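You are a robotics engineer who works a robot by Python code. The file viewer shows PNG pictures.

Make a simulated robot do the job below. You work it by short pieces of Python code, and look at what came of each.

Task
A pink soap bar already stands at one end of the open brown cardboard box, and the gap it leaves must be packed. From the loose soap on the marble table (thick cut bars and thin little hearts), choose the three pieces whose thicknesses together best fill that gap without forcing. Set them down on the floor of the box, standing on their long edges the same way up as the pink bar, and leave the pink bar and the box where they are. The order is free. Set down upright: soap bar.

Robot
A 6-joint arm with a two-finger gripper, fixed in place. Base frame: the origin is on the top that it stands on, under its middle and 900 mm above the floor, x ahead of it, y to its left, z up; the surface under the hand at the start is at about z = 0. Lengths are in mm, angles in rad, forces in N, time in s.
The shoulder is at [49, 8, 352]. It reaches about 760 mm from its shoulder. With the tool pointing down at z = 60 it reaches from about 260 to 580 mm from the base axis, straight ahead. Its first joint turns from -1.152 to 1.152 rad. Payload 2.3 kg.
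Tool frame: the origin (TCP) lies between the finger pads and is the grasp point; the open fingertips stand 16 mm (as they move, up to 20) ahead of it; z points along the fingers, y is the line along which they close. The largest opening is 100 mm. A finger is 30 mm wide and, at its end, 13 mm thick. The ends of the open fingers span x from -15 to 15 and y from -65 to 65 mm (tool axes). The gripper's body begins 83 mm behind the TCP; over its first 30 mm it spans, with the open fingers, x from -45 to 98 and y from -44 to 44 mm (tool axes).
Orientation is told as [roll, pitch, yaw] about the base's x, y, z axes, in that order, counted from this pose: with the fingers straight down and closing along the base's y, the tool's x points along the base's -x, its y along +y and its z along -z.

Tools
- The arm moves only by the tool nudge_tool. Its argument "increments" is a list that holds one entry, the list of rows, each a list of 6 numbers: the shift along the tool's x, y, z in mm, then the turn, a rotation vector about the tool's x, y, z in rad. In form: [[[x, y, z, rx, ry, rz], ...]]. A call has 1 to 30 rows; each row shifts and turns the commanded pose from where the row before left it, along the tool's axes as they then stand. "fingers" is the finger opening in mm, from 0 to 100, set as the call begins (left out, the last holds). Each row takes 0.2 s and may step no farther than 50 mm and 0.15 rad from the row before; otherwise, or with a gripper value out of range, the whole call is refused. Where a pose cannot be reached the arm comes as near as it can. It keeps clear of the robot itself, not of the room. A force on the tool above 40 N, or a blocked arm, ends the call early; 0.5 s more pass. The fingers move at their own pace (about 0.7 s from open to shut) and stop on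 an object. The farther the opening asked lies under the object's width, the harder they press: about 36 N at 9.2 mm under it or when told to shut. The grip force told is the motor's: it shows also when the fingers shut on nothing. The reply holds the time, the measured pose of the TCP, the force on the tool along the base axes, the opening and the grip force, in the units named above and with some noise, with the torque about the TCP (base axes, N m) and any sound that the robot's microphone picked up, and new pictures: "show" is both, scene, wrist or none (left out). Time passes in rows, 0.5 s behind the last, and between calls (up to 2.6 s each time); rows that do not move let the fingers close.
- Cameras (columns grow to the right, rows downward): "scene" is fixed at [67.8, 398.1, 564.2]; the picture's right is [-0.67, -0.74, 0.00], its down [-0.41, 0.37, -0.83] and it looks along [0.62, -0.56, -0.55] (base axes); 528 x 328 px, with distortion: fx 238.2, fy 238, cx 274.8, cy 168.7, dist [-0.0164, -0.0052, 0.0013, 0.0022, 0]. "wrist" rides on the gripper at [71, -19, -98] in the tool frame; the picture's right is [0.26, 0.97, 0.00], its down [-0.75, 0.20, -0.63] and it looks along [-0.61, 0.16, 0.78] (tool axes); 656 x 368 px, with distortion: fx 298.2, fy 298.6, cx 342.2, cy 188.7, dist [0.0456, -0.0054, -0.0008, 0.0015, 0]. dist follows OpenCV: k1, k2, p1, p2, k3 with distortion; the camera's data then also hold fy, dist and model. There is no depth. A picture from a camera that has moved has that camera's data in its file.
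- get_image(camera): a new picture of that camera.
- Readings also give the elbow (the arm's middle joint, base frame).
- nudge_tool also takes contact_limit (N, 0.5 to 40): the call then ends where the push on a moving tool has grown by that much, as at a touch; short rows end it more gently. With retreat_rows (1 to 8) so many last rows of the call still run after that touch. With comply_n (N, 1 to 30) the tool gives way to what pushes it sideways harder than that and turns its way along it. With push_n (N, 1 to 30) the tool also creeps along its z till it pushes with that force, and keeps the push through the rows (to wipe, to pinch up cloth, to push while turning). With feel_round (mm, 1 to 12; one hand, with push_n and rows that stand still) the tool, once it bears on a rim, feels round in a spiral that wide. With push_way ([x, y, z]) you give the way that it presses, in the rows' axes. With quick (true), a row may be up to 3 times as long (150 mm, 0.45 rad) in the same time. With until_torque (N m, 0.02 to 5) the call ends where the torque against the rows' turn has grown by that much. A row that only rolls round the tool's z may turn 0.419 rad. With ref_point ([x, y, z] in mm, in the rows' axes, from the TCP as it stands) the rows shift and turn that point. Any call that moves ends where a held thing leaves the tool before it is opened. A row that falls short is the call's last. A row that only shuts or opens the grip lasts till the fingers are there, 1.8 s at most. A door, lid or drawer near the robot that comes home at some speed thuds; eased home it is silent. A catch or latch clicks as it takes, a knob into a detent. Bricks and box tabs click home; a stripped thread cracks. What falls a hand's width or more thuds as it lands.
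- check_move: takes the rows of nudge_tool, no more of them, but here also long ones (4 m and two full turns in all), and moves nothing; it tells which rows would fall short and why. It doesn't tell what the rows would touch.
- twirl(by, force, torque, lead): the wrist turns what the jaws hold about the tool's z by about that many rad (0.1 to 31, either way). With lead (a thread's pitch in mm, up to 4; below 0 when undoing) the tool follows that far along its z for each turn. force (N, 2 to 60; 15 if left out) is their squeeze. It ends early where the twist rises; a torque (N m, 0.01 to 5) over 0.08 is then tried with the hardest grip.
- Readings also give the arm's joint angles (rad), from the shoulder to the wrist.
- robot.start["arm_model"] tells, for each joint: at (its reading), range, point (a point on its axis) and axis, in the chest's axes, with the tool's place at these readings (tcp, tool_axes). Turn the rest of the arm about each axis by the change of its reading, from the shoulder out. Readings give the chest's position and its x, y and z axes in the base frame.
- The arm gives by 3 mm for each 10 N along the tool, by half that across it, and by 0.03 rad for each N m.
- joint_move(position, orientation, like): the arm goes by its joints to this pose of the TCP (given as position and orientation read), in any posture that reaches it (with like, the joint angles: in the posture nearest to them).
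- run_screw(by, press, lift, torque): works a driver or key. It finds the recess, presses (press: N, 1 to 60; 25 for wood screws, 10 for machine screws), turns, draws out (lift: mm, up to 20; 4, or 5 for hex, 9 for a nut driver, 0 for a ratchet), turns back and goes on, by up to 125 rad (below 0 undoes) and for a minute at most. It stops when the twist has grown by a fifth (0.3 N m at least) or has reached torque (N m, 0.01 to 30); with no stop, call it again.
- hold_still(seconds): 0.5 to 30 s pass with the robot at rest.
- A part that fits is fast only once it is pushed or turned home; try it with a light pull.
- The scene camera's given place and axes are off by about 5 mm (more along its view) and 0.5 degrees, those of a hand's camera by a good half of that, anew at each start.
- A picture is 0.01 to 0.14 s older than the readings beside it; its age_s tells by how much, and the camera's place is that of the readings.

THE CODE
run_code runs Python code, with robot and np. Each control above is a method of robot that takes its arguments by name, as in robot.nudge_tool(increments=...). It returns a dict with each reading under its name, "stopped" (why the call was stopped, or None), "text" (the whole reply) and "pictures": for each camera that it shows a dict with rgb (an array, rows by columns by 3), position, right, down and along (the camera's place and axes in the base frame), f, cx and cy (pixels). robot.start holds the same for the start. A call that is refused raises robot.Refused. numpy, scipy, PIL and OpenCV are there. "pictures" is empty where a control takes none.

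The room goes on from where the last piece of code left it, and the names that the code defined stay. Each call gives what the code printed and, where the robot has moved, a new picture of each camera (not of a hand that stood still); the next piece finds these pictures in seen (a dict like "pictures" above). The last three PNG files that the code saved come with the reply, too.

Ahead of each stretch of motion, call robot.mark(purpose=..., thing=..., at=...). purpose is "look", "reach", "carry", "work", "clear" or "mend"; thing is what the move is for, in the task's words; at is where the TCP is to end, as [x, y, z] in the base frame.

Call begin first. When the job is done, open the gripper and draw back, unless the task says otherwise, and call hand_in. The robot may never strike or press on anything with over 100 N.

Request:
begin()

```text
The code runs in /workdir/runs/start0.
time: 0.0
position: [378.3, 58.0, 328.9]
orientation: [0.001, -0.002, 0.0]
ft_force: [0.7, 0.2, -0.6]
wrist_torque: [0.0, 0.0, 0.0]
width: 100.1
finger_force: 0.1
joint angles: [-0.152, 0.276, 0.0, 1.777, 0.0, 1.087, 0.15]
elbow: [153.8, 23.9, 632.2]
chest position: [0.4, -0.6, 352.6]
chest axes: [[1.0, 0.0, 0.0], [0.0, 1.0, 0.0], [0.0, 0.0, 1.0]]
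at 0 s; pictures: scene, wrist
```

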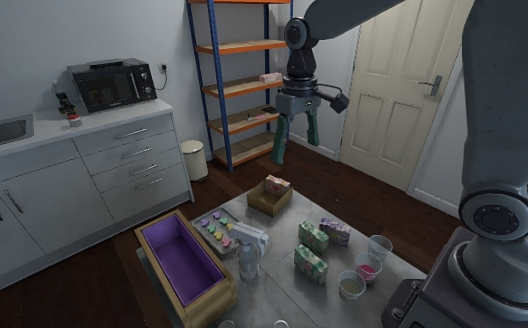

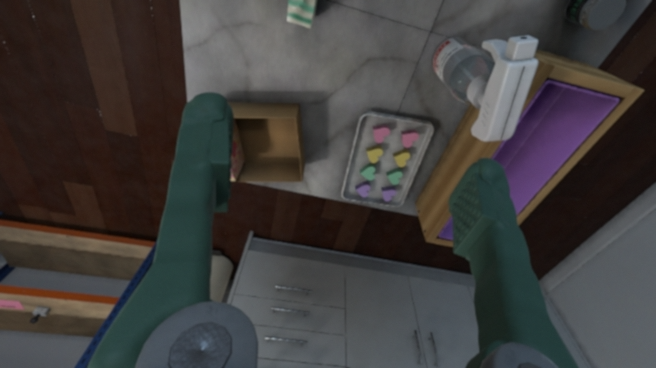

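```python
import cv2, numpy as np
from PIL import Image
print(robot.start.keys())
for k,v in robot.start.items():
    if k not in('pictures',): print(k,v)
for k,p in robot.start['pictures'].items():
    print(k,{a:b for a,b in p.items() if a!='rgb'})
S0=robot.start['pictures']['scene'];W0=robot.start['pictures']['wrist']
def crop(p,x0,y0,x1,y1,s,fn,gam=0.7):
    im=p['rgb'] if isinstance(p,dict) else p
    c=cv2.resize(im[y0:y1,x0:x1].astype(np.float32),None,fx=s,fy=s,interpolation=cv2.INTER_CUBIC)
    c=(np.clip(c/255,0,1)**gam*255).astype(np.uint8)
    Image.fromarray(c).save(fn)
crop(S0,130,150,430,328,5,'a.png')
crop(W0,0,0,656,368,2,'b.png')
```

```text
dict_keys(['stopped', 'text', 'time', 'position', 'orientation', 'ft_force', 'wrist_torque', 'width', 'finger_force', 'joint angles', 'elbow', 'chest position', 'chest axes', 'pictures', 'arm_model'])
stopped None
text time: 0.0
position: [378.3, 58.0, 328.9]
orientation: [0.001, -0.002, 0.0]
ft_force: [0.7, 0.2, -0.6]
wrist_torque: [0.0, 0.0, 0.0]
width: 100.1
finger_force: 0.1
joint angles: [-0.152, 0.276, 0.0, 1.777, 0.0, 1.087, 0.15]
elbow: [153.8, 23.9, 632.2]
chest position: [0.4, -0.6, 352.6]
chest axes: [[1.0, 0.0, 0.0], [0.0, 1.0, 0.0], [0.0, 0.0, 1.0]]
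time 0.0
position [378.3, 58.0, 328.9]
orientation [0.001, -0.002, 0.0]
ft_force [0.7, 0.2, -0.6]
wrist_torque [0.0, 0.0, 0.0]
width 100.1
finger_force 0.1
joint angles [-0.152, 0.276, 0.0, 1.777, 0.0, 1.087, 0.15]
elbow [153.8, 23.9, 632.2]
chest position [0.4, -0.6, 352.6]
chest axes [[1.0, 0.0, 0.0], [0.0, 1.0, 0.0], [0.0, 0.0, 1.0]]
arm_model {'at': [-0.15149, 0.27524, 0.0, 1.77709, 0.00017, 1.08804, 0.1508], 'range': [[-1.11701, 1.11701], [-1.46608, 2.05949], [0.0, 0.0], [0.03491, 2.56563], [-2.86234, 2.86234], [-2.00713, 2.00713], [-3.00197, 3.00197]], 'point': [[0.0, 0.0, -112.0], [49.4, 7.5, 0.0], [73.4, 11.2, 85.8], [154.0, 23.5, 278.8], [234.1, 35.7, 265.8], [378.8, 57.8, 189.3], [378.9, 57.8, 126.3]], 'axis': [[0.0, 0.0, -1.0], [-0.1508, 0.9886, 0.0], [0.0, 0.0, 0.0], [-0.1508, 0.9886, 0.0], [0.8762, 0.1337, -0.4631], [-0.1508, 0.9886, 0.0001], [0.0013, 0.0003, -1.0]], 'slides': [False, False, False, False, False, False, False], 'tcp': [379.1, 57.9, -23.7], 'tool_axes': [[-1.0, -0.0006, -0.0013], [-0.0006, 1.0, 0.0003], [0.0013, 0.0003, -1.0]]}
scene {'position': array([ 67.8, 398.1, 564.2]), 'right': array([-0.6743, -0.7384,  0.    ]), 'down': array([-0.4078,  0.3724, -0.8337]), 'along': array([ 0.6156, -0.5622, -0.5523]), 'f': 238.2, 'cx': 274.8, 'cy': 168.7, 'fy': 238.0, 'dist': array([-0.0164, -0.0052,  0.0013,  0.0022,  0.    ]), 'model': 'radial', 'age_s': 0.118}
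wrist {'position': array([307.2,  38.5, 427.3]), 'right': array([-0.2574,  0.9663, -0.002 ]), 'down': array([0.75  , 0.201 , 0.6301]), 'along': array([ 0.6093,  0.1607, -0.7765]), 'f': 298.2, 'cx': 342.2, 'cy': 188.7, 'fy': 298.6, 'dist': array([ 0.0456, -0.0054, -0.0008,  0.0015,  0.    ]), 'model': 'radial', 'age_s': 0.118}
at 0 s; pictures: a.png, b.png
```

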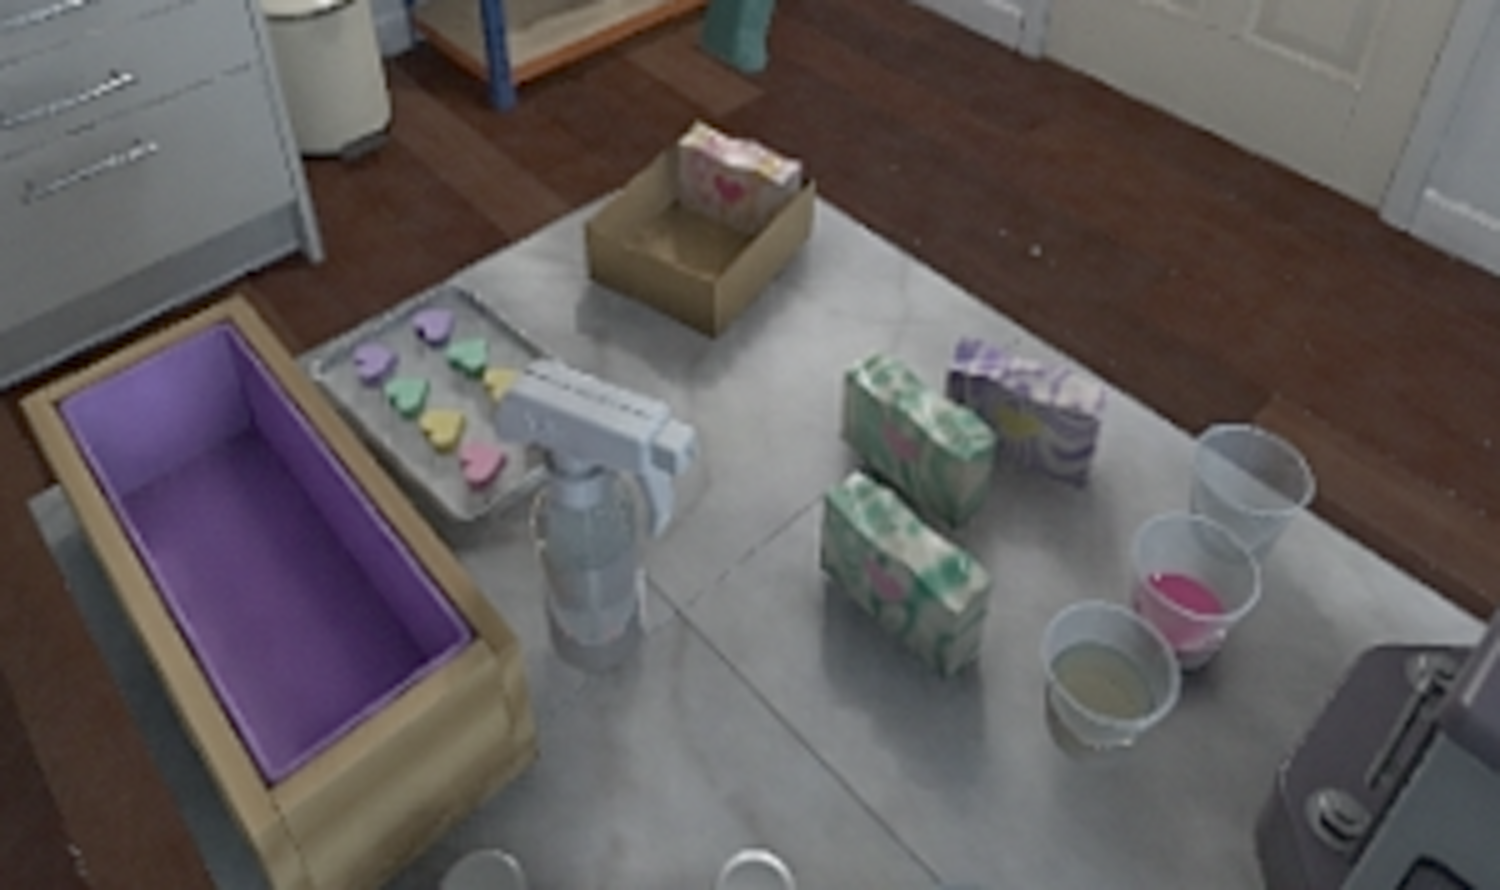

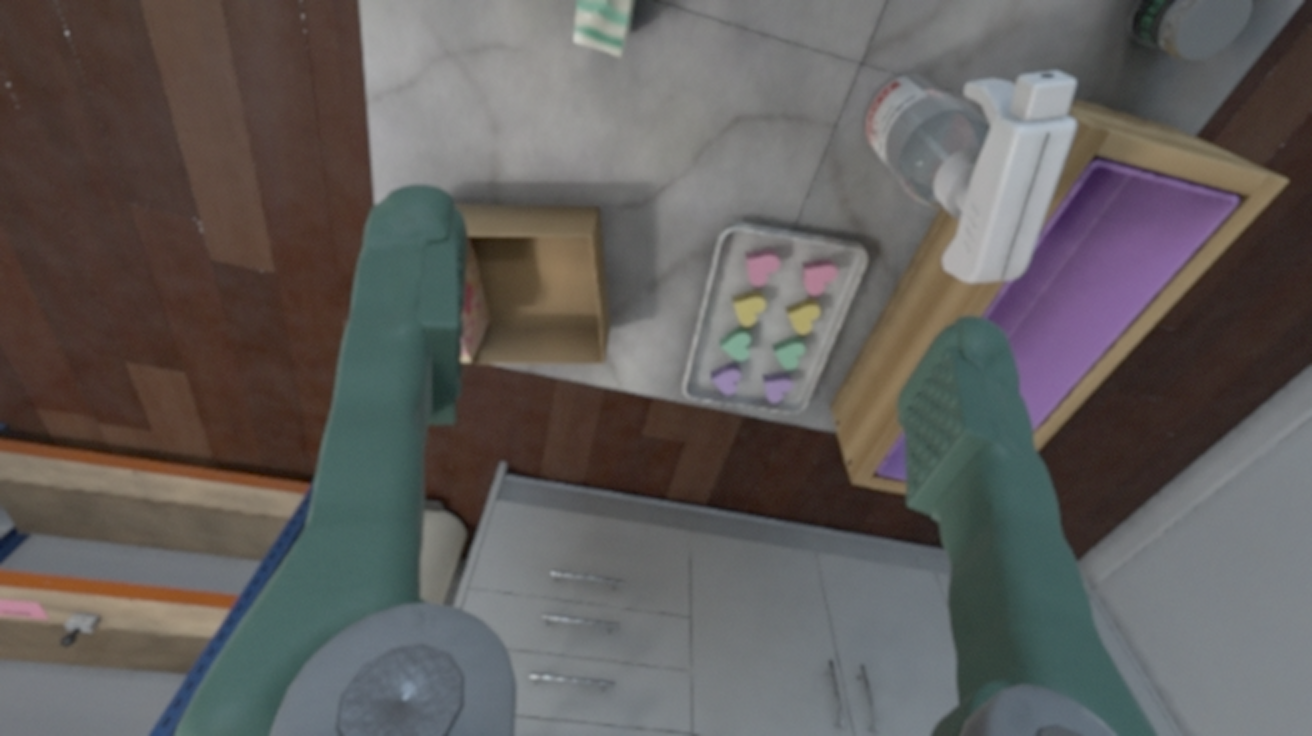

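```python
def avg(cam,n=12):
    ps=[robot.get_image(camera=cam) for _ in range(n)]
    ps=[p['pictures'][cam] for p in ps]
    p=dict(ps[-1]); p['rgb']=np.mean([q['rgb'].astype(np.float32) for q in ps],0)
    for k in('position','right','down','along'):
        p[k]=np.mean([q[k] for q in ps],0)
    return p
def K(p): return np.array([[p['f'],0,p['cx']],[0,p['fy'],p['cy']],[0,0,1.]])
def Rm(p): return np.array([p['right'],p['down'],p['along']])
def ray(p,u,v):
    n=cv2.undistortPoints(np.array([[[u,v]]],float),K(p),p['dist'])[0,0]
    d=Rm(p).T@np.array([n[0],n[1],1]); return d/np.linalg.norm(d)
def onz(p,u,v,z=0):
    d=ray(p,u,v); return p['position']+d*(z-p['position'][2])/d[2]
def proj(p,X):
    X=np.atleast_2d(np.array(X,float)); c=(X-p['position'])@Rm(p).T
    return cv2.projectPoints(c,np.zeros(3),np.zeros(3),K(p),p['dist'])[0][:,0]
def tri(obs):
    A=np.zeros((3,3));b=np.zeros(3)
    for p,u,v in obs:
        d=ray(p,u,v);M=np.eye(3)-np.outer(d,d);A+=M;b+=M@p['position']
    X=np.linalg.solve(A,b)
    return X,[np.round(proj(p,X)[0]-[u,v],1) for p,u,v in obs]
np.set_printoptions(precision=2,suppress=True)
r=robot.get_image(camera='scene');print(r.keys(), r.get('time'))
S1=avg('scene');W1=avg('wrist')
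r=robot.get_image(camera='scene');print(r.get('time'),r['text'])
crop(S1,235,165,305,225,16,'a.png')
crop(S1,285,205,365,295,12,'b.png')
crop(W1,200,80,330,200,9,'c.png')
```

```text
dict_keys(['stopped', 'text', 'taken', 'pictures']) None
None taken
at 0 s; pictures: a.png, b.png, c.png
```

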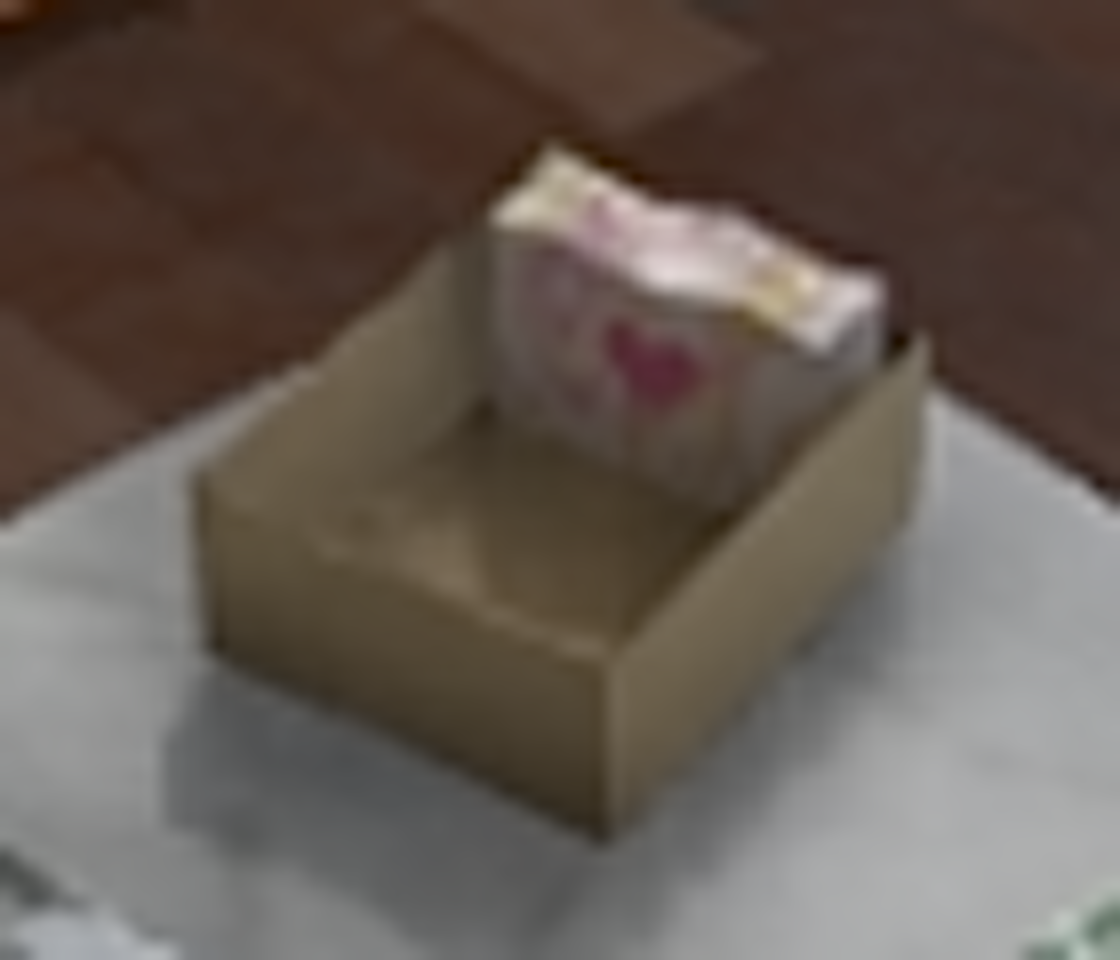

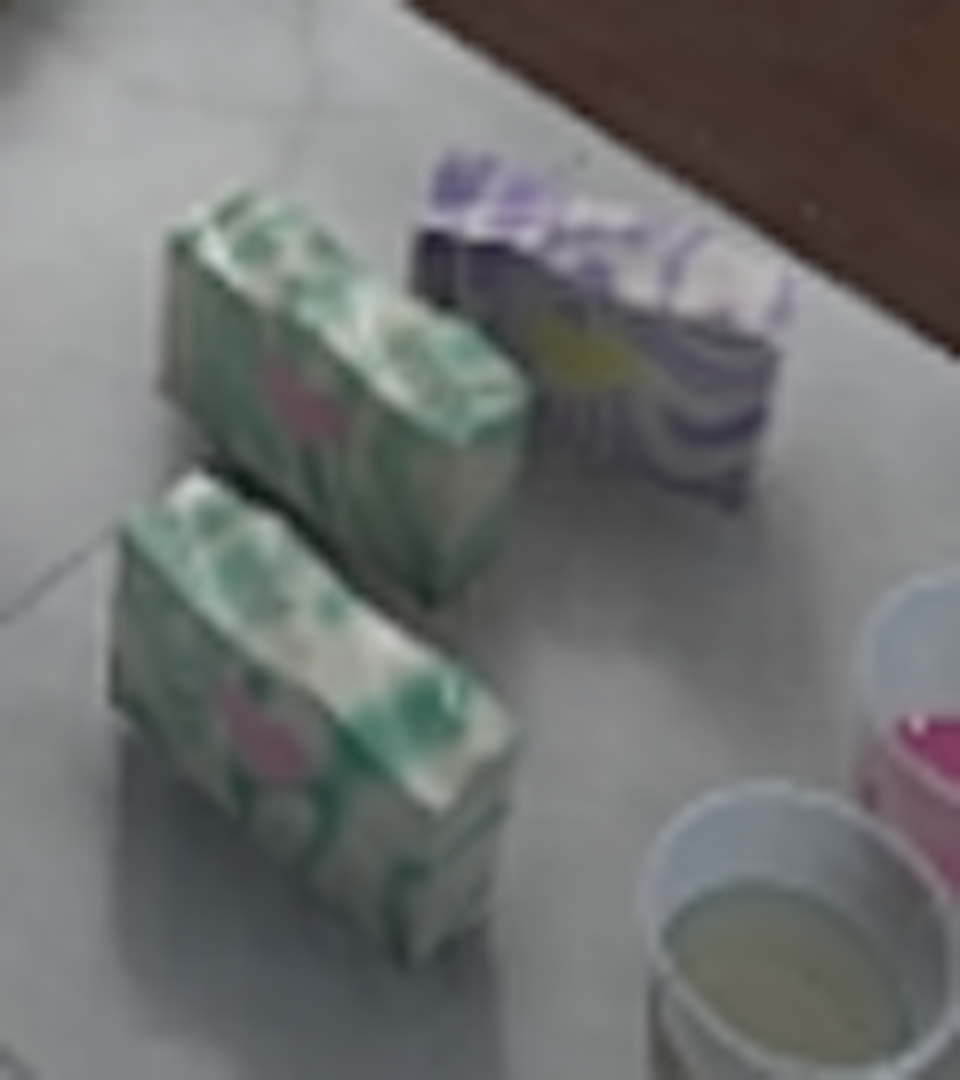

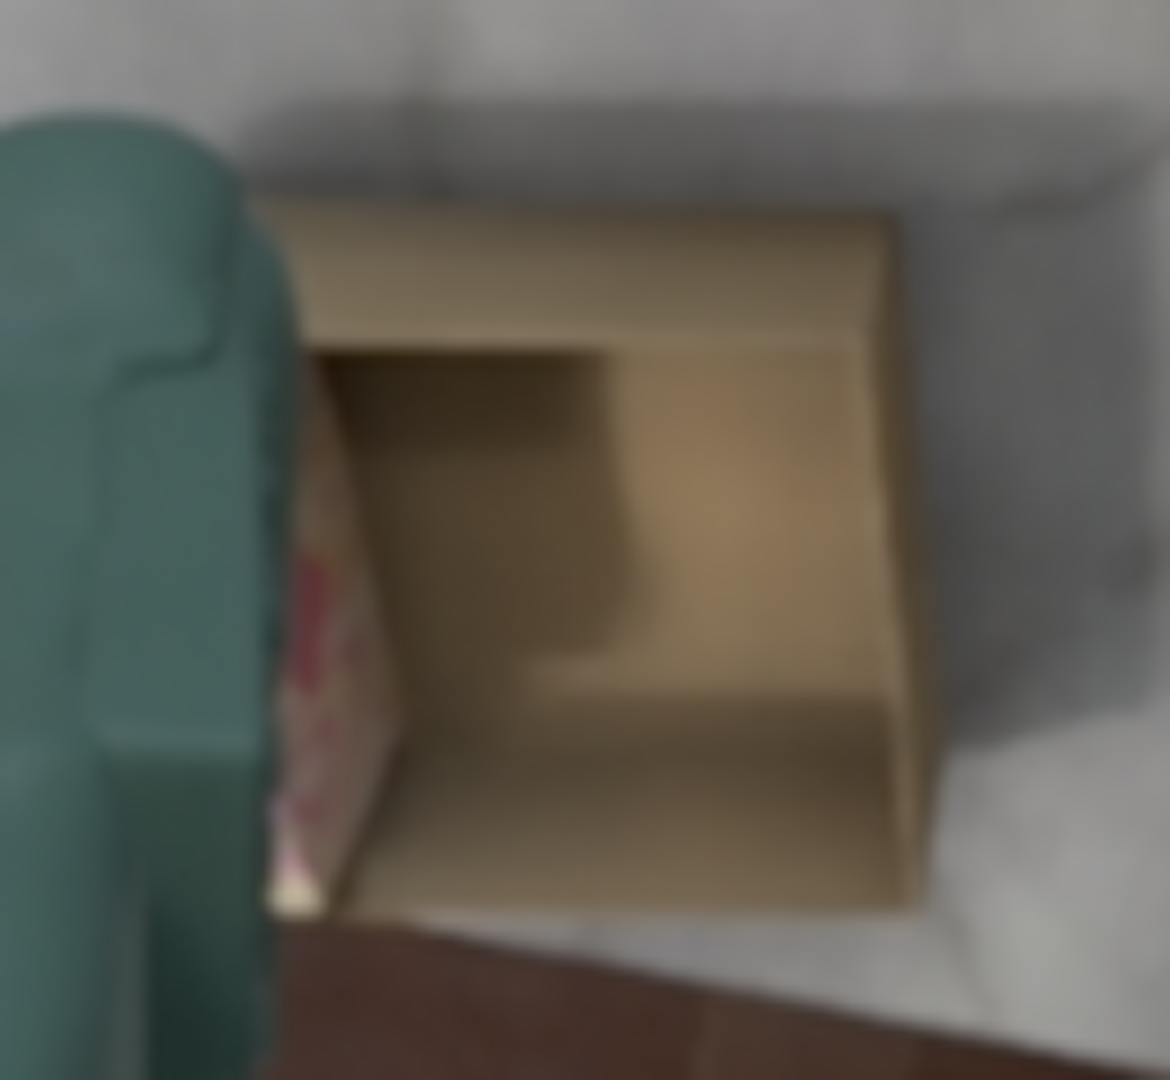

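```python
def cp(x0,y0,s): return lambda u,v:(x0+(u+.5)/s-.5,y0+(v+.5)/s-.5)
a=cp(235,165,16);b=cp(285,205,12);c=cp(200,80,9)
print('box near-left bottom',onz(S1,*a(608,845)),onz(W1,*c(897,210)),tri([(S1,*a(608,845)),(W1,*c(897,210))]))
print('box far-left bottom',onz(S1,*a(208,652)),onz(W1,*c(947,742)),tri([(S1,*a(208,652)),(W1,*c(947,742))]))
print('near-left top',tri([(S1,*a(608,662)),(W1,*c(868,337))]))
print('far-left top',tri([(S1,*a(192,472)),(W1,*c(920,912))]))
print('near right bottom',onz(S1,*a(915,520)))
for z in (45,50): print('near right top',onz(S1,*a(928,335),z))
print('pink far-left top',tri([(S1,*a(492,215)),(W1,*c(325,915))]))
print('pink far-left bot',tri([(S1,*a(495,405)),(W1,*c(408,720))]))
for z in (60,65):print('pink top',[onz(S1,*a(*q),z) for q in[(492,215),(552,148),(885,280),(825,350)]])
print('G1 bottom',[onz(S1,*b(*q)) for q in[(110,705),(410,970),(490,910)]])
print('G2 bottom',[onz(S1,*b(*q)) for q in[(163,392),(435,605),(510,545)]])
print('P bottom',[onz(S1,*b(*q)) for q in[(745,510)]])
for z in(55,60,65):
  print(z,'G1 top',[onz(S1,*b(*q),z) for q in[(120,525),(195,472),(518,738),(438,810)]])
  print('G2 top',[onz(S1,*b(*q),z) for q in[(170,235),(245,185),(530,385),(455,442)]])
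  print('P top',[onz(S1,*b(*q),z) for q in[(418,225),(452,150),(800,270),(778,345)]])
print(onz(W1,287,21,60),onz(W1,310,27,60))
print('bottle',onz(W1,455,65,0),onz(S1,249,276,0), tri([(S1,266,239),(W1,523,42)]))
print('cups',[onz(S1,*q,0) for q in [(351,292),(367,276),(378,257)]])
```

```text
box near-left bottom [488.4   24.15   0.  ] [500.11  22.62  -0.  ] (array([498.35,  20.61,  -6.42]), [array([-1.2, -0.7]), array([-0.6, -3.2])])
box far-left bottom [590.3   49.64   0.  ] [602.11  49.56   0.  ] (array([598.06,  48.21,  -1.92]), [array([-1. , -0.9]), array([-0.2, -2.7])])
near-left top (array([495.58,  21.97,  47.06]), [array([-1.1, -0.7]), array([-0.6, -3.1])])
far-left top (array([597.71,  48.77,  50.44]), [array([-1.1, -1.1]), array([-0.1, -3.3])])
near right bottom [517.46 -95.78   0.  ]
near right top [ 523.88 -104.02   45.  ]
near right top [519.48 -99.18  50.  ]
pink far-left top (array([614.9 , -49.05,  61.5 ]), [array([-1.1, -1.2]), array([-0.2, -3.9])])
pink far-left bot (array([615.6 , -49.86,   3.87]), [array([-0.9, -0.8]), array([-0.3, -2.7])])
pink top [array([608.13, -48.69,  60.  ]), array([618.99, -76.26,  60.  ]), array([530.95, -96.83,  60.  ]), array([521.95, -69.33,  60.  ])]
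pink top [array([602.77, -44.26,  65.  ]), array([613.52, -71.56,  65.  ]), array([526.35, -91.92,  65.  ]), array([517.45, -64.69,  65.  ])]
G1 bottom [array([323.12,  96.53,   0.  ]), array([238.51,  95.84,   0.  ]), array([235.56,  73.11,   0.  ])]
G2 bottom [array([375.65,  22.67,   0.  ]), array([290.7 ,  22.05,   0.  ]), array([289.24,  -4.2 ,   0.  ])]
P bottom [array([257.49, -53.72,   0.  ])]
55 G1 top [array([327.2 ,  92.61,  55.  ]), array([325.82,  70.36,  55.  ]), array([238.12,  71.22,  55.  ]), array([238.95,  95.54,  55.  ])]
G2 top [array([376.9 ,  23.21,  55.  ]), array([375.74,  -2.3 ,  55.  ]), array([291.23,  -3.29,  55.  ]), array([292.63,  21.93,  55.  ])]
P top [array([339.05, -23.03,  55.  ]), array([349.19, -48.92,  55.  ]), array([269.3 , -78.16,  55.  ]), array([260.  , -54.63,  55.  ])]
60 G1 top [array([324.65,  95.61,  60.  ]), array([323.29,  73.58,  60.  ]), array([236.45,  74.43,  60.  ]), array([237.27,  98.51,  60.  ])]
G2 top [array([373.86,  26.89,  60.  ]), array([372.71,   1.64,  60.  ]), array([289.03,   0.65,  60.  ]), array([290.43,  25.62,  60.  ])]
P top [array([336.39, -18.89,  60.  ]), array([346.43, -44.53,  60.  ]), array([267.32, -73.48,  60.  ]), array([258.11, -50.18,  60.  ])]
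65 G1 top [array([322.1 ,  98.61,  65.  ]), array([320.76,  76.8 ,  65.  ]), array([234.78,  77.64,  65.  ]), array([235.59, 101.48,  65.  ])]
G2 top [array([370.83,  30.57,  65.  ]), array([369.69,   5.57,  65.  ]), array([286.84,   4.59,  65.  ]), array([288.22,  29.31,  65.  ])]
P top [array([333.73, -14.76,  65.  ]), array([343.67, -40.14,  65.  ]), array([265.35, -68.81,  65.  ]), array([256.23, -45.74,  65.  ])]
[386.13  -3.02  60.  ] [385.2   21.99  60.  ]
bottle [392.98 219.61   0.  ] [374.39 207.84   0.  ] (array([328.36, 188.63, 168.89]), [array([-1.2, -0.7]), array([ 0.1, -4.2])])
cups [array([175.21,  51.63,   0.  ]), array([170.94, -14.9 ,   0.  ]), array([180.01, -88.84,   0.  ])]
at 0 s; pictures: none, as the robot has not moved
```

```python
from scipy.spatial.transform import Rotation as Ro
from scipy.interpolate import PchipInterpolator
R0=np.diag([-1.,1,-1])
def Rt(rpy): return Ro.from_euler('xyz',rpy).as_matrix()@R0
def rows_from(p0,Ra,poses):
    rows=[];p=np.array(p0,float);R=Ra
    for q,Q in poses:
        rows.append([float(x) for x in list(R.T@(np.array(q)-p))+list(Ro.from_matrix(R.T@Q).as_rotvec())]);p=np.array(q,float);R=Q
    return rows
def ease(n,a=0.3):
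    t=np.arange(1,n+1)/n; v=1/(1-a)
    return np.where(t<a,v*t*t/(2*a),np.where(t>1-a,1-v*(1-t)**2/(2*a),v*(t-a/2)))
def line(p0,Ra,p1,Rb,n):
    rv=Ro.from_matrix(Ra.T@Rb).as_rotvec()
    return [(np.array(p0)+(np.array(p1,float)-p0)*s,Ra@Ro.from_rotvec(rv*s).as_matrix()) for s in ease(n)]
cmd=[np.array(robot.start['position']),Rt(robot.start['orientation'])]
rad=np.radians
ps=[((285,84,180),Rt([0,0,rad(-90)])),((285,84,60),Rt([0,0,rad(-90)])),((285,84,150),Rt([0,0,rad(-90)])),((565,-45,150),Rt([0,0,rad(-76)])),((570,-45,130),Rt([0,0,rad(-76)])),((570,-45,65),Rt([0,0,rad(-76)]))]
print(robot.check_move(increments=[rows_from(*cmd,ps)])['text'])
print([robot.get_image(camera='wrist')['pictures']['wrist']['position'] for _ in range(3)])
for q in [(523,42),(507,38),(537,38),(538,62),(485,42),(475,135),(510,138)]: print(onz(W1,*q,172))
crop(S1,200,230,440,328,6,'a.png')
crop(S1,250,60,370,180,8,'b.png')
```

```text
every row is in reach
[array([307.2,  38.5, 427.3]), array([307.2,  38.5, 427.3]), array([307.2,  38.5, 427.3])]
[330.65 188.6  172.  ]
[331.1  175.13 172.  ]
[325.77 197.   172.  ]
[340.53 209.39 172.  ]
[337.55 160.55 172.  ]
[411.37 196.42 172.  ]
[406.08 229.86 172.  ]
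at 0 s; pictures: scene, wrist, a.png, b.png
```

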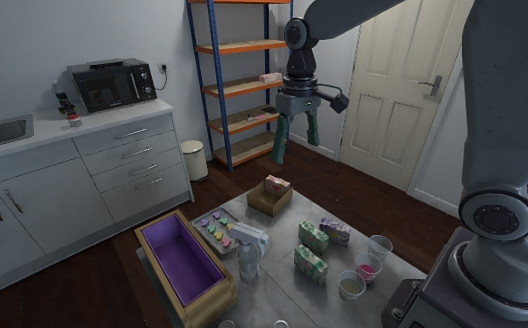

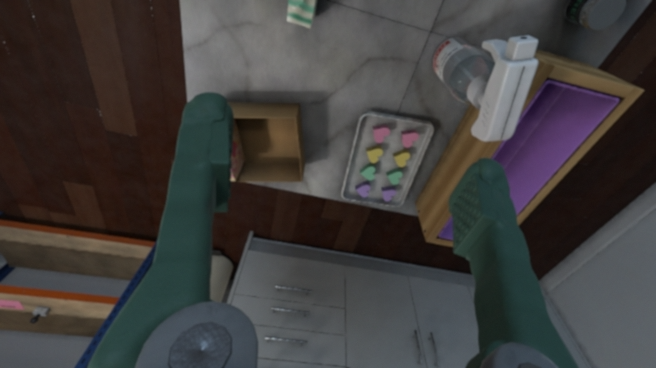

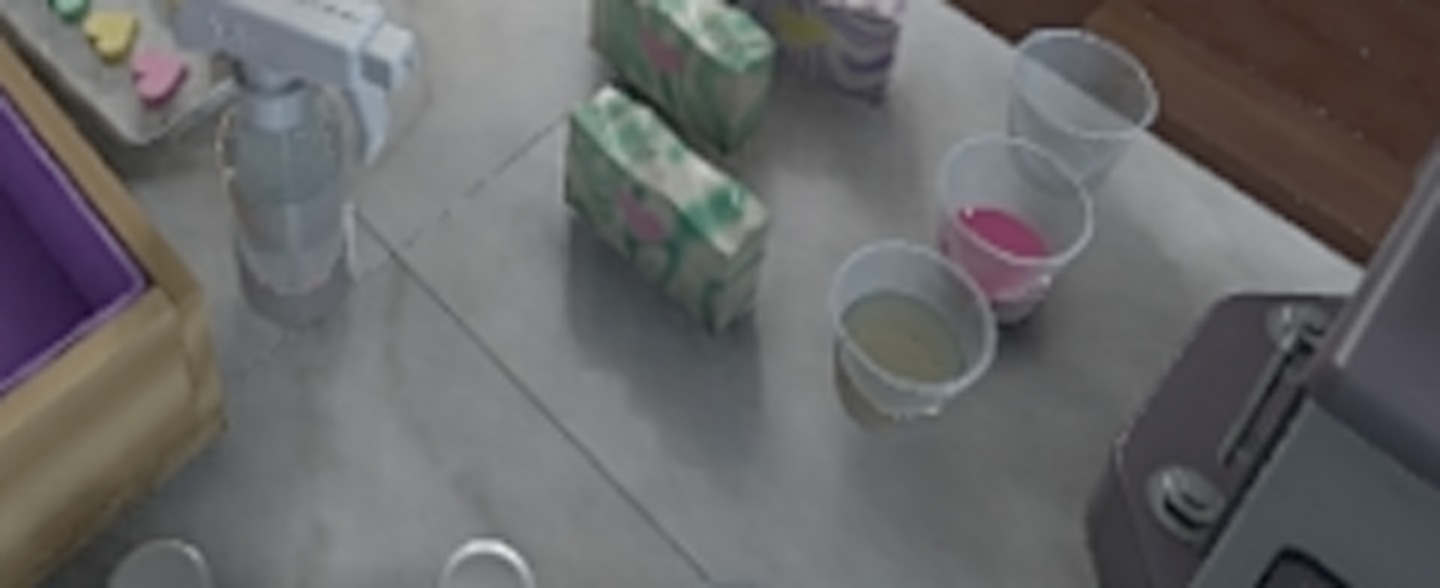

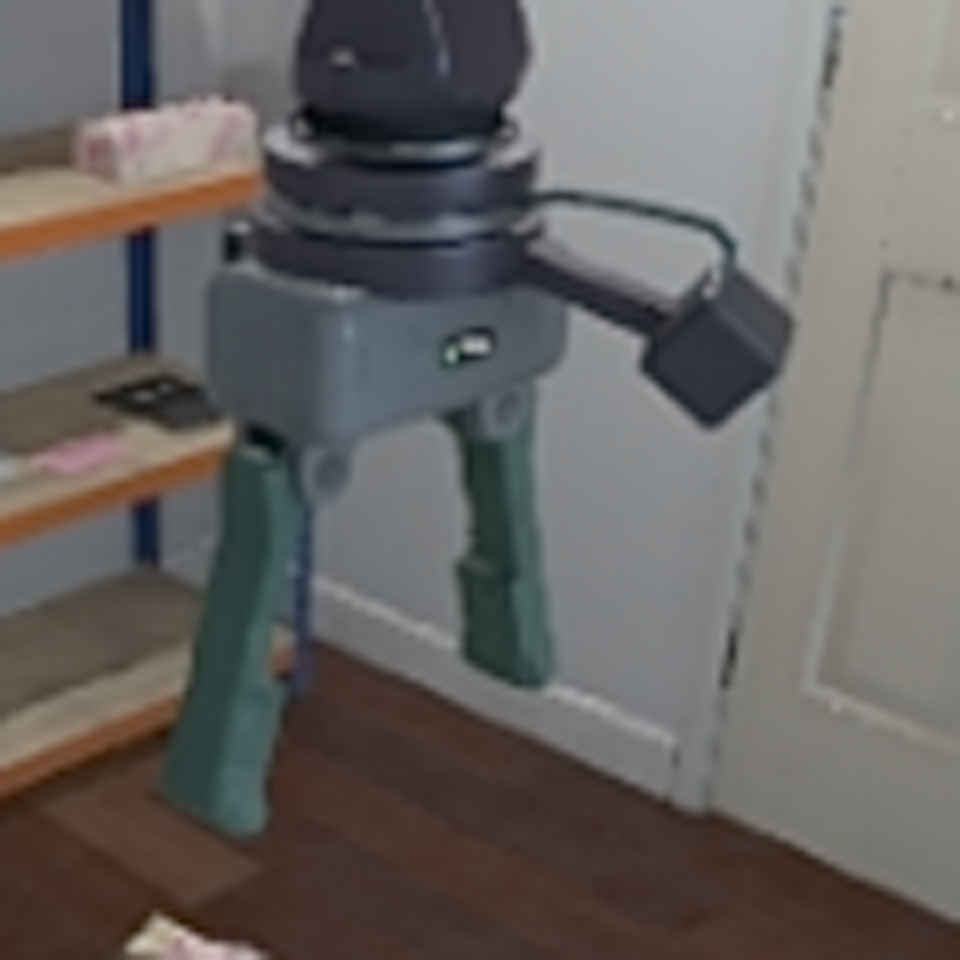

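```python
crop(W1,430,150,560,290,7,'a.png',0.55)
crop(W1,140,80,270,250,6,'b.png',0.55)
crop(S1,262,100,328,170,14,'c.png',0.6)
```

```text
at 0 s; pictures: a.png, b.png, c.png
```

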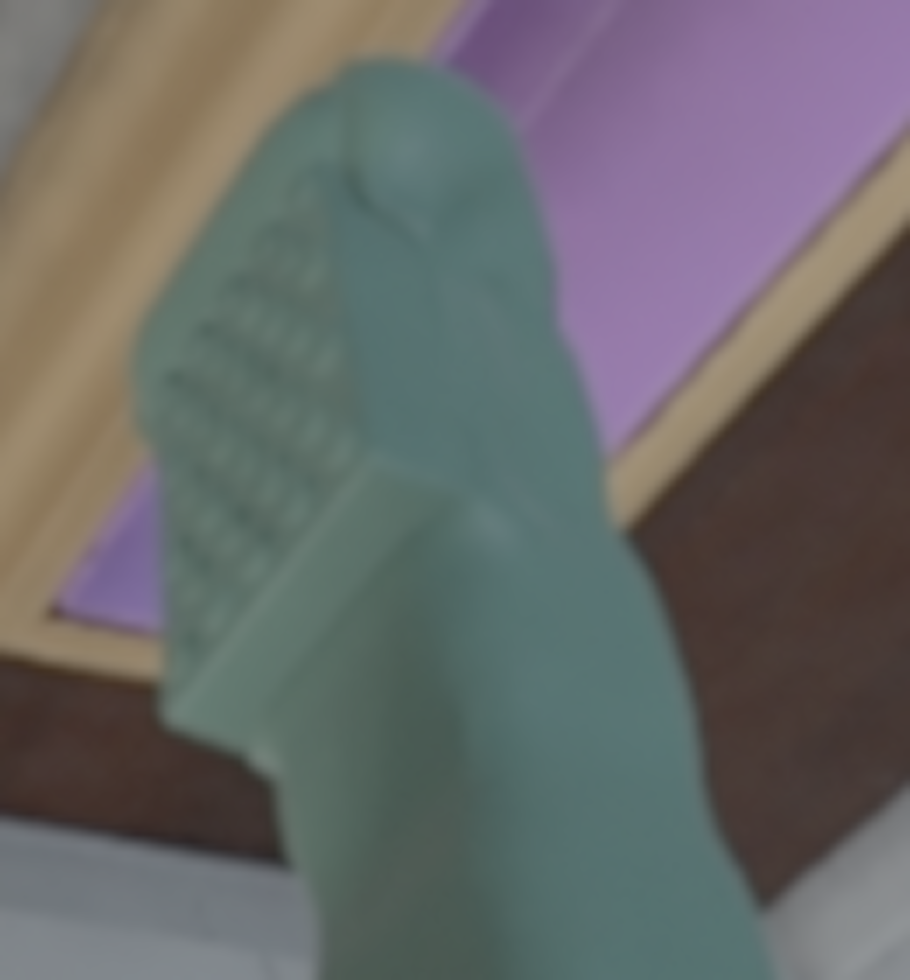

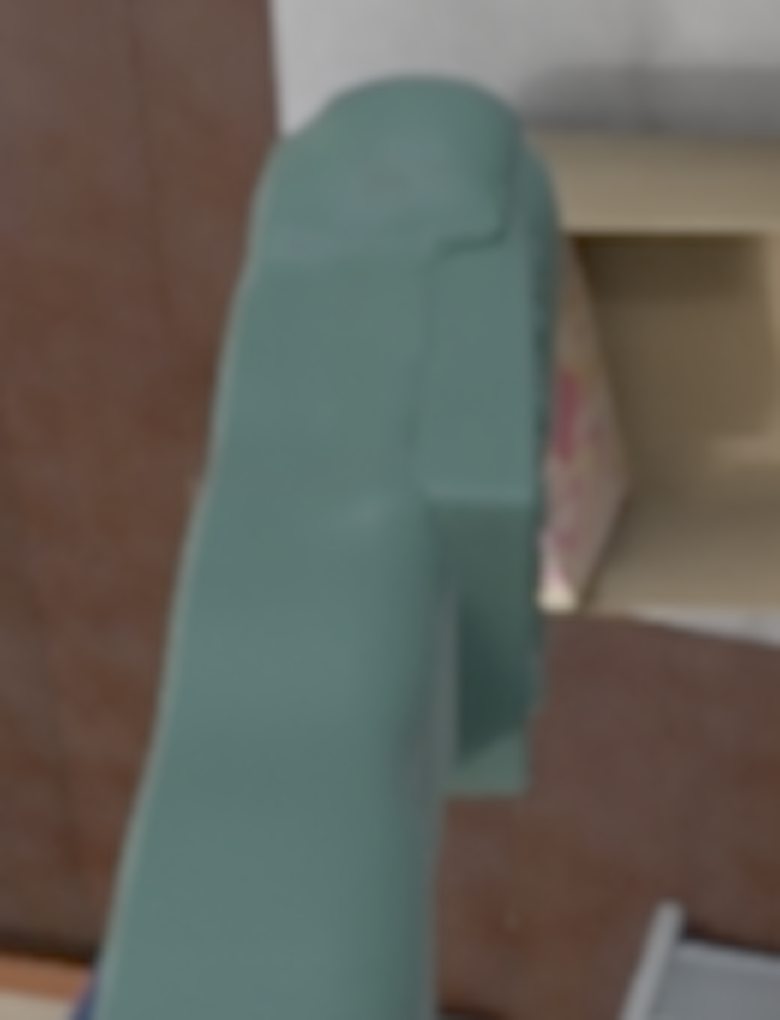

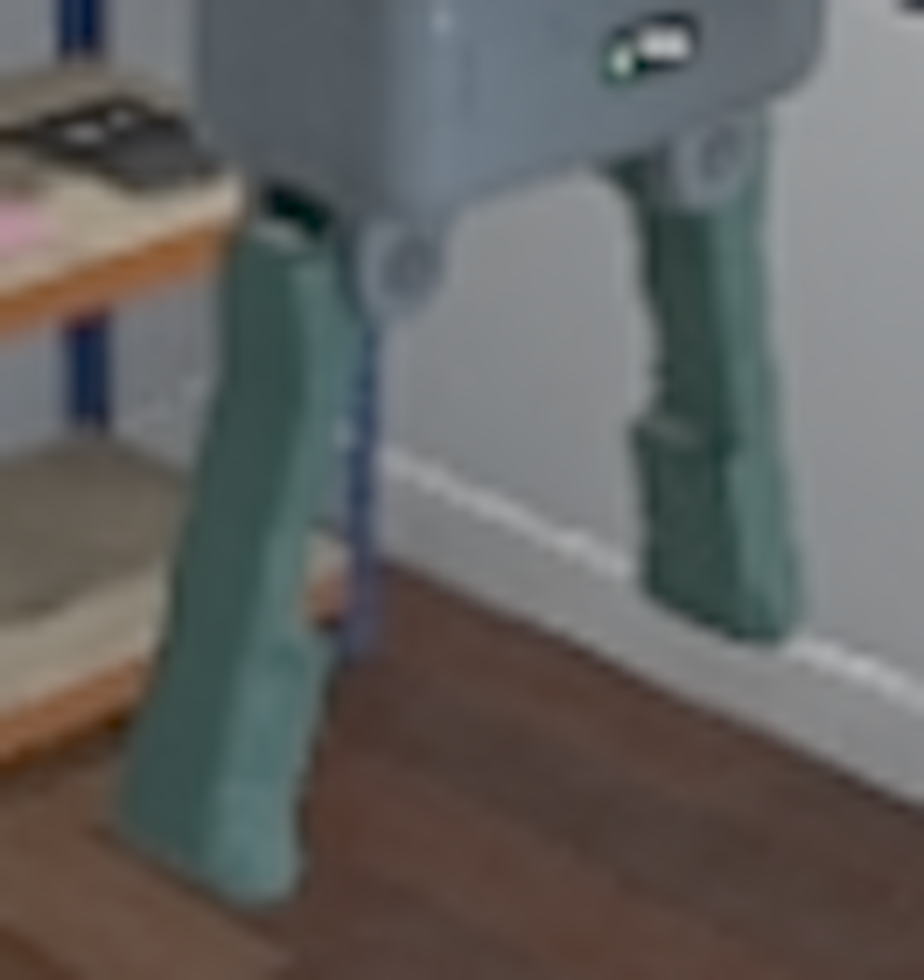

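```python
def totool(p,pos,R):
    q=dict(p);q['position']=R.T@(p['position']-pos)
    for k in('right','down','along'):q[k]=R.T@p[k]
    return q
WT=totool(W1,*cmd);print(WT['position'],Rm(WT))
def onax(p,u,v,ax,val):
    d=ray(p,u,v); return p['position']+d*(val-p['position'][ax])/d[ax]
a=cp(430,150,7);b=cp(140,80,6)
for hw in (12,13,14):
  print(hw,'R pad top',onax(WT,*a(372,455),0,hw),onax(WT,*a(160,718),0,-hw),'low',onax(WT,*a(325,180),0,hw),onax(WT,*a(155,450),0,-hw))
  print('L pad top',onax(WT,*b(532,497),0,hw),onax(WT,*b(527,793),0,-hw),'low',onax(WT,*b(528,230),0,hw))
print('tips',onax(WT,*a(400,58),0,13),onax(WT,*a(342,100),0,13),onax(WT,*a(520,140),0,13),onax(WT,*b(420,75),0,13),onax(WT,*b(520,140),0,13))
print('pivot',onax(WT,201,349,0,18))
```

```text
[ 70.9  -19.4  -98.56] [[ 0.26  0.97  0.  ]
 [-0.75  0.2  -0.63]
 [-0.61  0.16  0.78]]
12 R pad top [ 12.    47.48 -21.25] [-12.    49.24 -18.81] low [12.   54.82  4.7 ] [-12.    56.61   5.79]
L pad top [ 12.   -40.11 -21.99] [-12.   -40.52 -19.51] low [ 12.   -47.9    4.31]
13 R pad top [ 13.    46.34 -22.56] [-13.    50.07 -17.84] low [13.   53.56  2.95] [-13.    57.53   7.05]
L pad top [ 13.   -39.76 -23.29] [-13.   -40.78 -18.55] low [ 13.   -47.42   2.56]
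14 R pad top [ 14.    45.21 -23.87] [-14.    50.9  -16.88] low [14.  52.3  1.2] [-14.    58.45   8.31]
L pad top [ 14.   -39.41 -24.59] [-14.   -41.03 -17.6 ] low [ 14.   -46.93   0.81]
tips [13.   65.97 21.06] [13.   58.71 13.34] [13.   71.38 13.5 ] [ 13.   -59.06  19.12] [ 13.   -51.09  13.61]
pivot [ 18.   -28.04 -77.59]
at 0 s; pictures: none, as the robot has not moved
```

```python
def camat(pos,R,base=None):
    base=base or WT
    q=dict(base);q['position']=np.array(pos)+R@base['position']
    for k in('right','down','along'):q[k]=R@base[k]
    return q
box=[(497,22,48),(599,49,48),(630,-72,48),(528,-99,48)]
bars=[(240,95,56),(328,95,56),(380,10,56),(293,10,56),(265,-66,56),(345,-36,56)]
for s in (0.3,0.4,0.5,0.6,0.7,0.8,1):
    pos=cmd[0]+(np.array([284,83,150])-cmd[0])*s
    q=camat(pos,Rt([0,0,rad(-90*s)]))
    print(s,pos,proj(q,box).round().tolist(),proj(q,bars).round().tolist())
```

```text
0.3 [350.01  65.5  275.23] [[334.0, 167.0], [367.0, 218.0], [297.0, 242.0], [257.0, 199.0]] [[353.0, -136.0], [370.0, 8.0], [298.0, 84.0], [268.0, -15.0], [170.0, -33.0], [244.0, 59.0]]
0.4 [340.58  68.   257.34] [[353.0, 181.0], [394.0, 227.0], [327.0, 258.0], [282.0, 221.0]] [[329.0, -119.0], [367.0, 20.0], [306.0, 107.0], [262.0, 17.0], [169.0, 17.0], [250.0, 91.0]]
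0.5 [331.15  70.5  239.45] [[376.0, 193.0], [425.0, 234.0], [360.0, 271.0], [310.0, 239.0]] [[308.0, -95.0], [367.0, 33.0], [317.0, 128.0], [262.0, 49.0], [175.0, 64.0], [260.0, 121.0]]
0.6 [321.72  73.   221.56] [[402.0, 203.0], [460.0, 238.0], [396.0, 281.0], [341.0, 255.0]] [[292.0, -68.0], [369.0, 47.0], [331.0, 147.0], [267.0, 79.0], [188.0, 107.0], [275.0, 148.0]]
0.7 [312.29  75.5  203.67] [[431.0, 210.0], [501.0, 239.0], [436.0, 289.0], [375.0, 268.0]] [[281.0, -38.0], [375.0, 60.0], [350.0, 164.0], [277.0, 108.0], [206.0, 146.0], [294.0, 173.0]]
0.8 [302.86  78.   185.78] [[466.0, 214.0], [549.0, 235.0], [482.0, 293.0], [413.0, 278.0]] [[276.0, -7.0], [385.0, 72.0], [372.0, 179.0], [291.0, 135.0], [228.0, 180.0], [317.0, 195.0]]
1 [284.  83. 150.] [[556.0, 211.0], [682.0, 212.0], [602.0, 292.0], [506.0, 290.0]] [[278.0, 53.0], [414.0, 90.0], [430.0, 201.0], [331.0, 180.0], [283.0, 235.0], [374.0, 229.0]]
at 0 s; pictures: none, as the robot has not moved
```

```python
LOG=[]
def run(poses,**kw):
    global cmd
    r=robot.nudge_tool(increments=[rows_from(*cmd,poses)],**kw)
    cmd=[np.array(poses[-1][0],float),poses[-1][1]]
    print(r['text'].replace('\n',' | ')[:420]);print('stopped',r['stopped'],'cmd',cmd[0])
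    LOG.append(r)
    return r
def snap(r,n=8):
    w=avg('wrist',n);w['tcp']=np.array(r['position']);w['R']=Rt(r['orientation']);w['cmd']=[cmd[0].copy(),cmd[1].copy()]
    return w
W1['tcp']=cmd[0].copy();W1['R']=cmd[1].copy();W1['cmd']=[cmd[0].copy(),cmd[1].copy()]
robot.mark(purpose='reach',thing='green soap bar',at=[284,83,140])
r=run(line(*cmd,[335,69,243],Rt([0,0,rad(-42)]),8))
W2=snap(r)
r=run(line(*cmd,[284,83,140],Rt([0,0,rad(-90)]),9))
W3=snap(r);S3=avg('scene')
crop(W2,0,0,656,368,2,'a.png');crop(W3,0,0,656,368,2,'b.png')
crop(W2,270,160,430,290,8,'c.png')
```

```text
time: 1.9 | position: [336.2, 69.1, 241.7] | orientation: [-0.002, -0.004, -0.73] | ft_force: [0.9, 0.2, -0.4] | wrist_torque: [0.0, 0.0, 0.02] | width: 100.1 | finger_force: 0.0 | joint angles: [-0.206, 0.319, 0.0, 2.131, -0.007, 0.691, 0.941] | elbow: [164.4, 36.1, 625.4] | joints allow a turn about the tool's z of: [2.094, -3.84] | chest position: [0.4, -0.6, 352.6] | chest axes: [[1.0, 0.0, 0.0], [0.0, 1.0, 0.0],
stopped None cmd [335.  69. 243.]
time: 4.1 | position: [284.8, 82.7, 138.1] | orientation: [0.002, -0.001, -1.571] | ft_force: [-0.4, 0.0, -0.3] | wrist_torque: [0.01, 0.0, 0.02] | width: 100.1 | finger_force: 0.1 | joint angles: [-0.284, 0.571, 0.0, 2.416, -0.007, 0.154, 1.862] | elbow: [224.7, 66.0, 586.5] | joints allow a turn about the tool's z of: [1.222, -4.887] | chest position: [0.4, -0.6, 352.6] | chest axes: [[1.0, 0.0, 0.0], [0.0, 1.0, 0.
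stopped None cmd [284.  83. 140.]
at 4 s; pictures: scene, wrist, a.png, b.png, c.png
```

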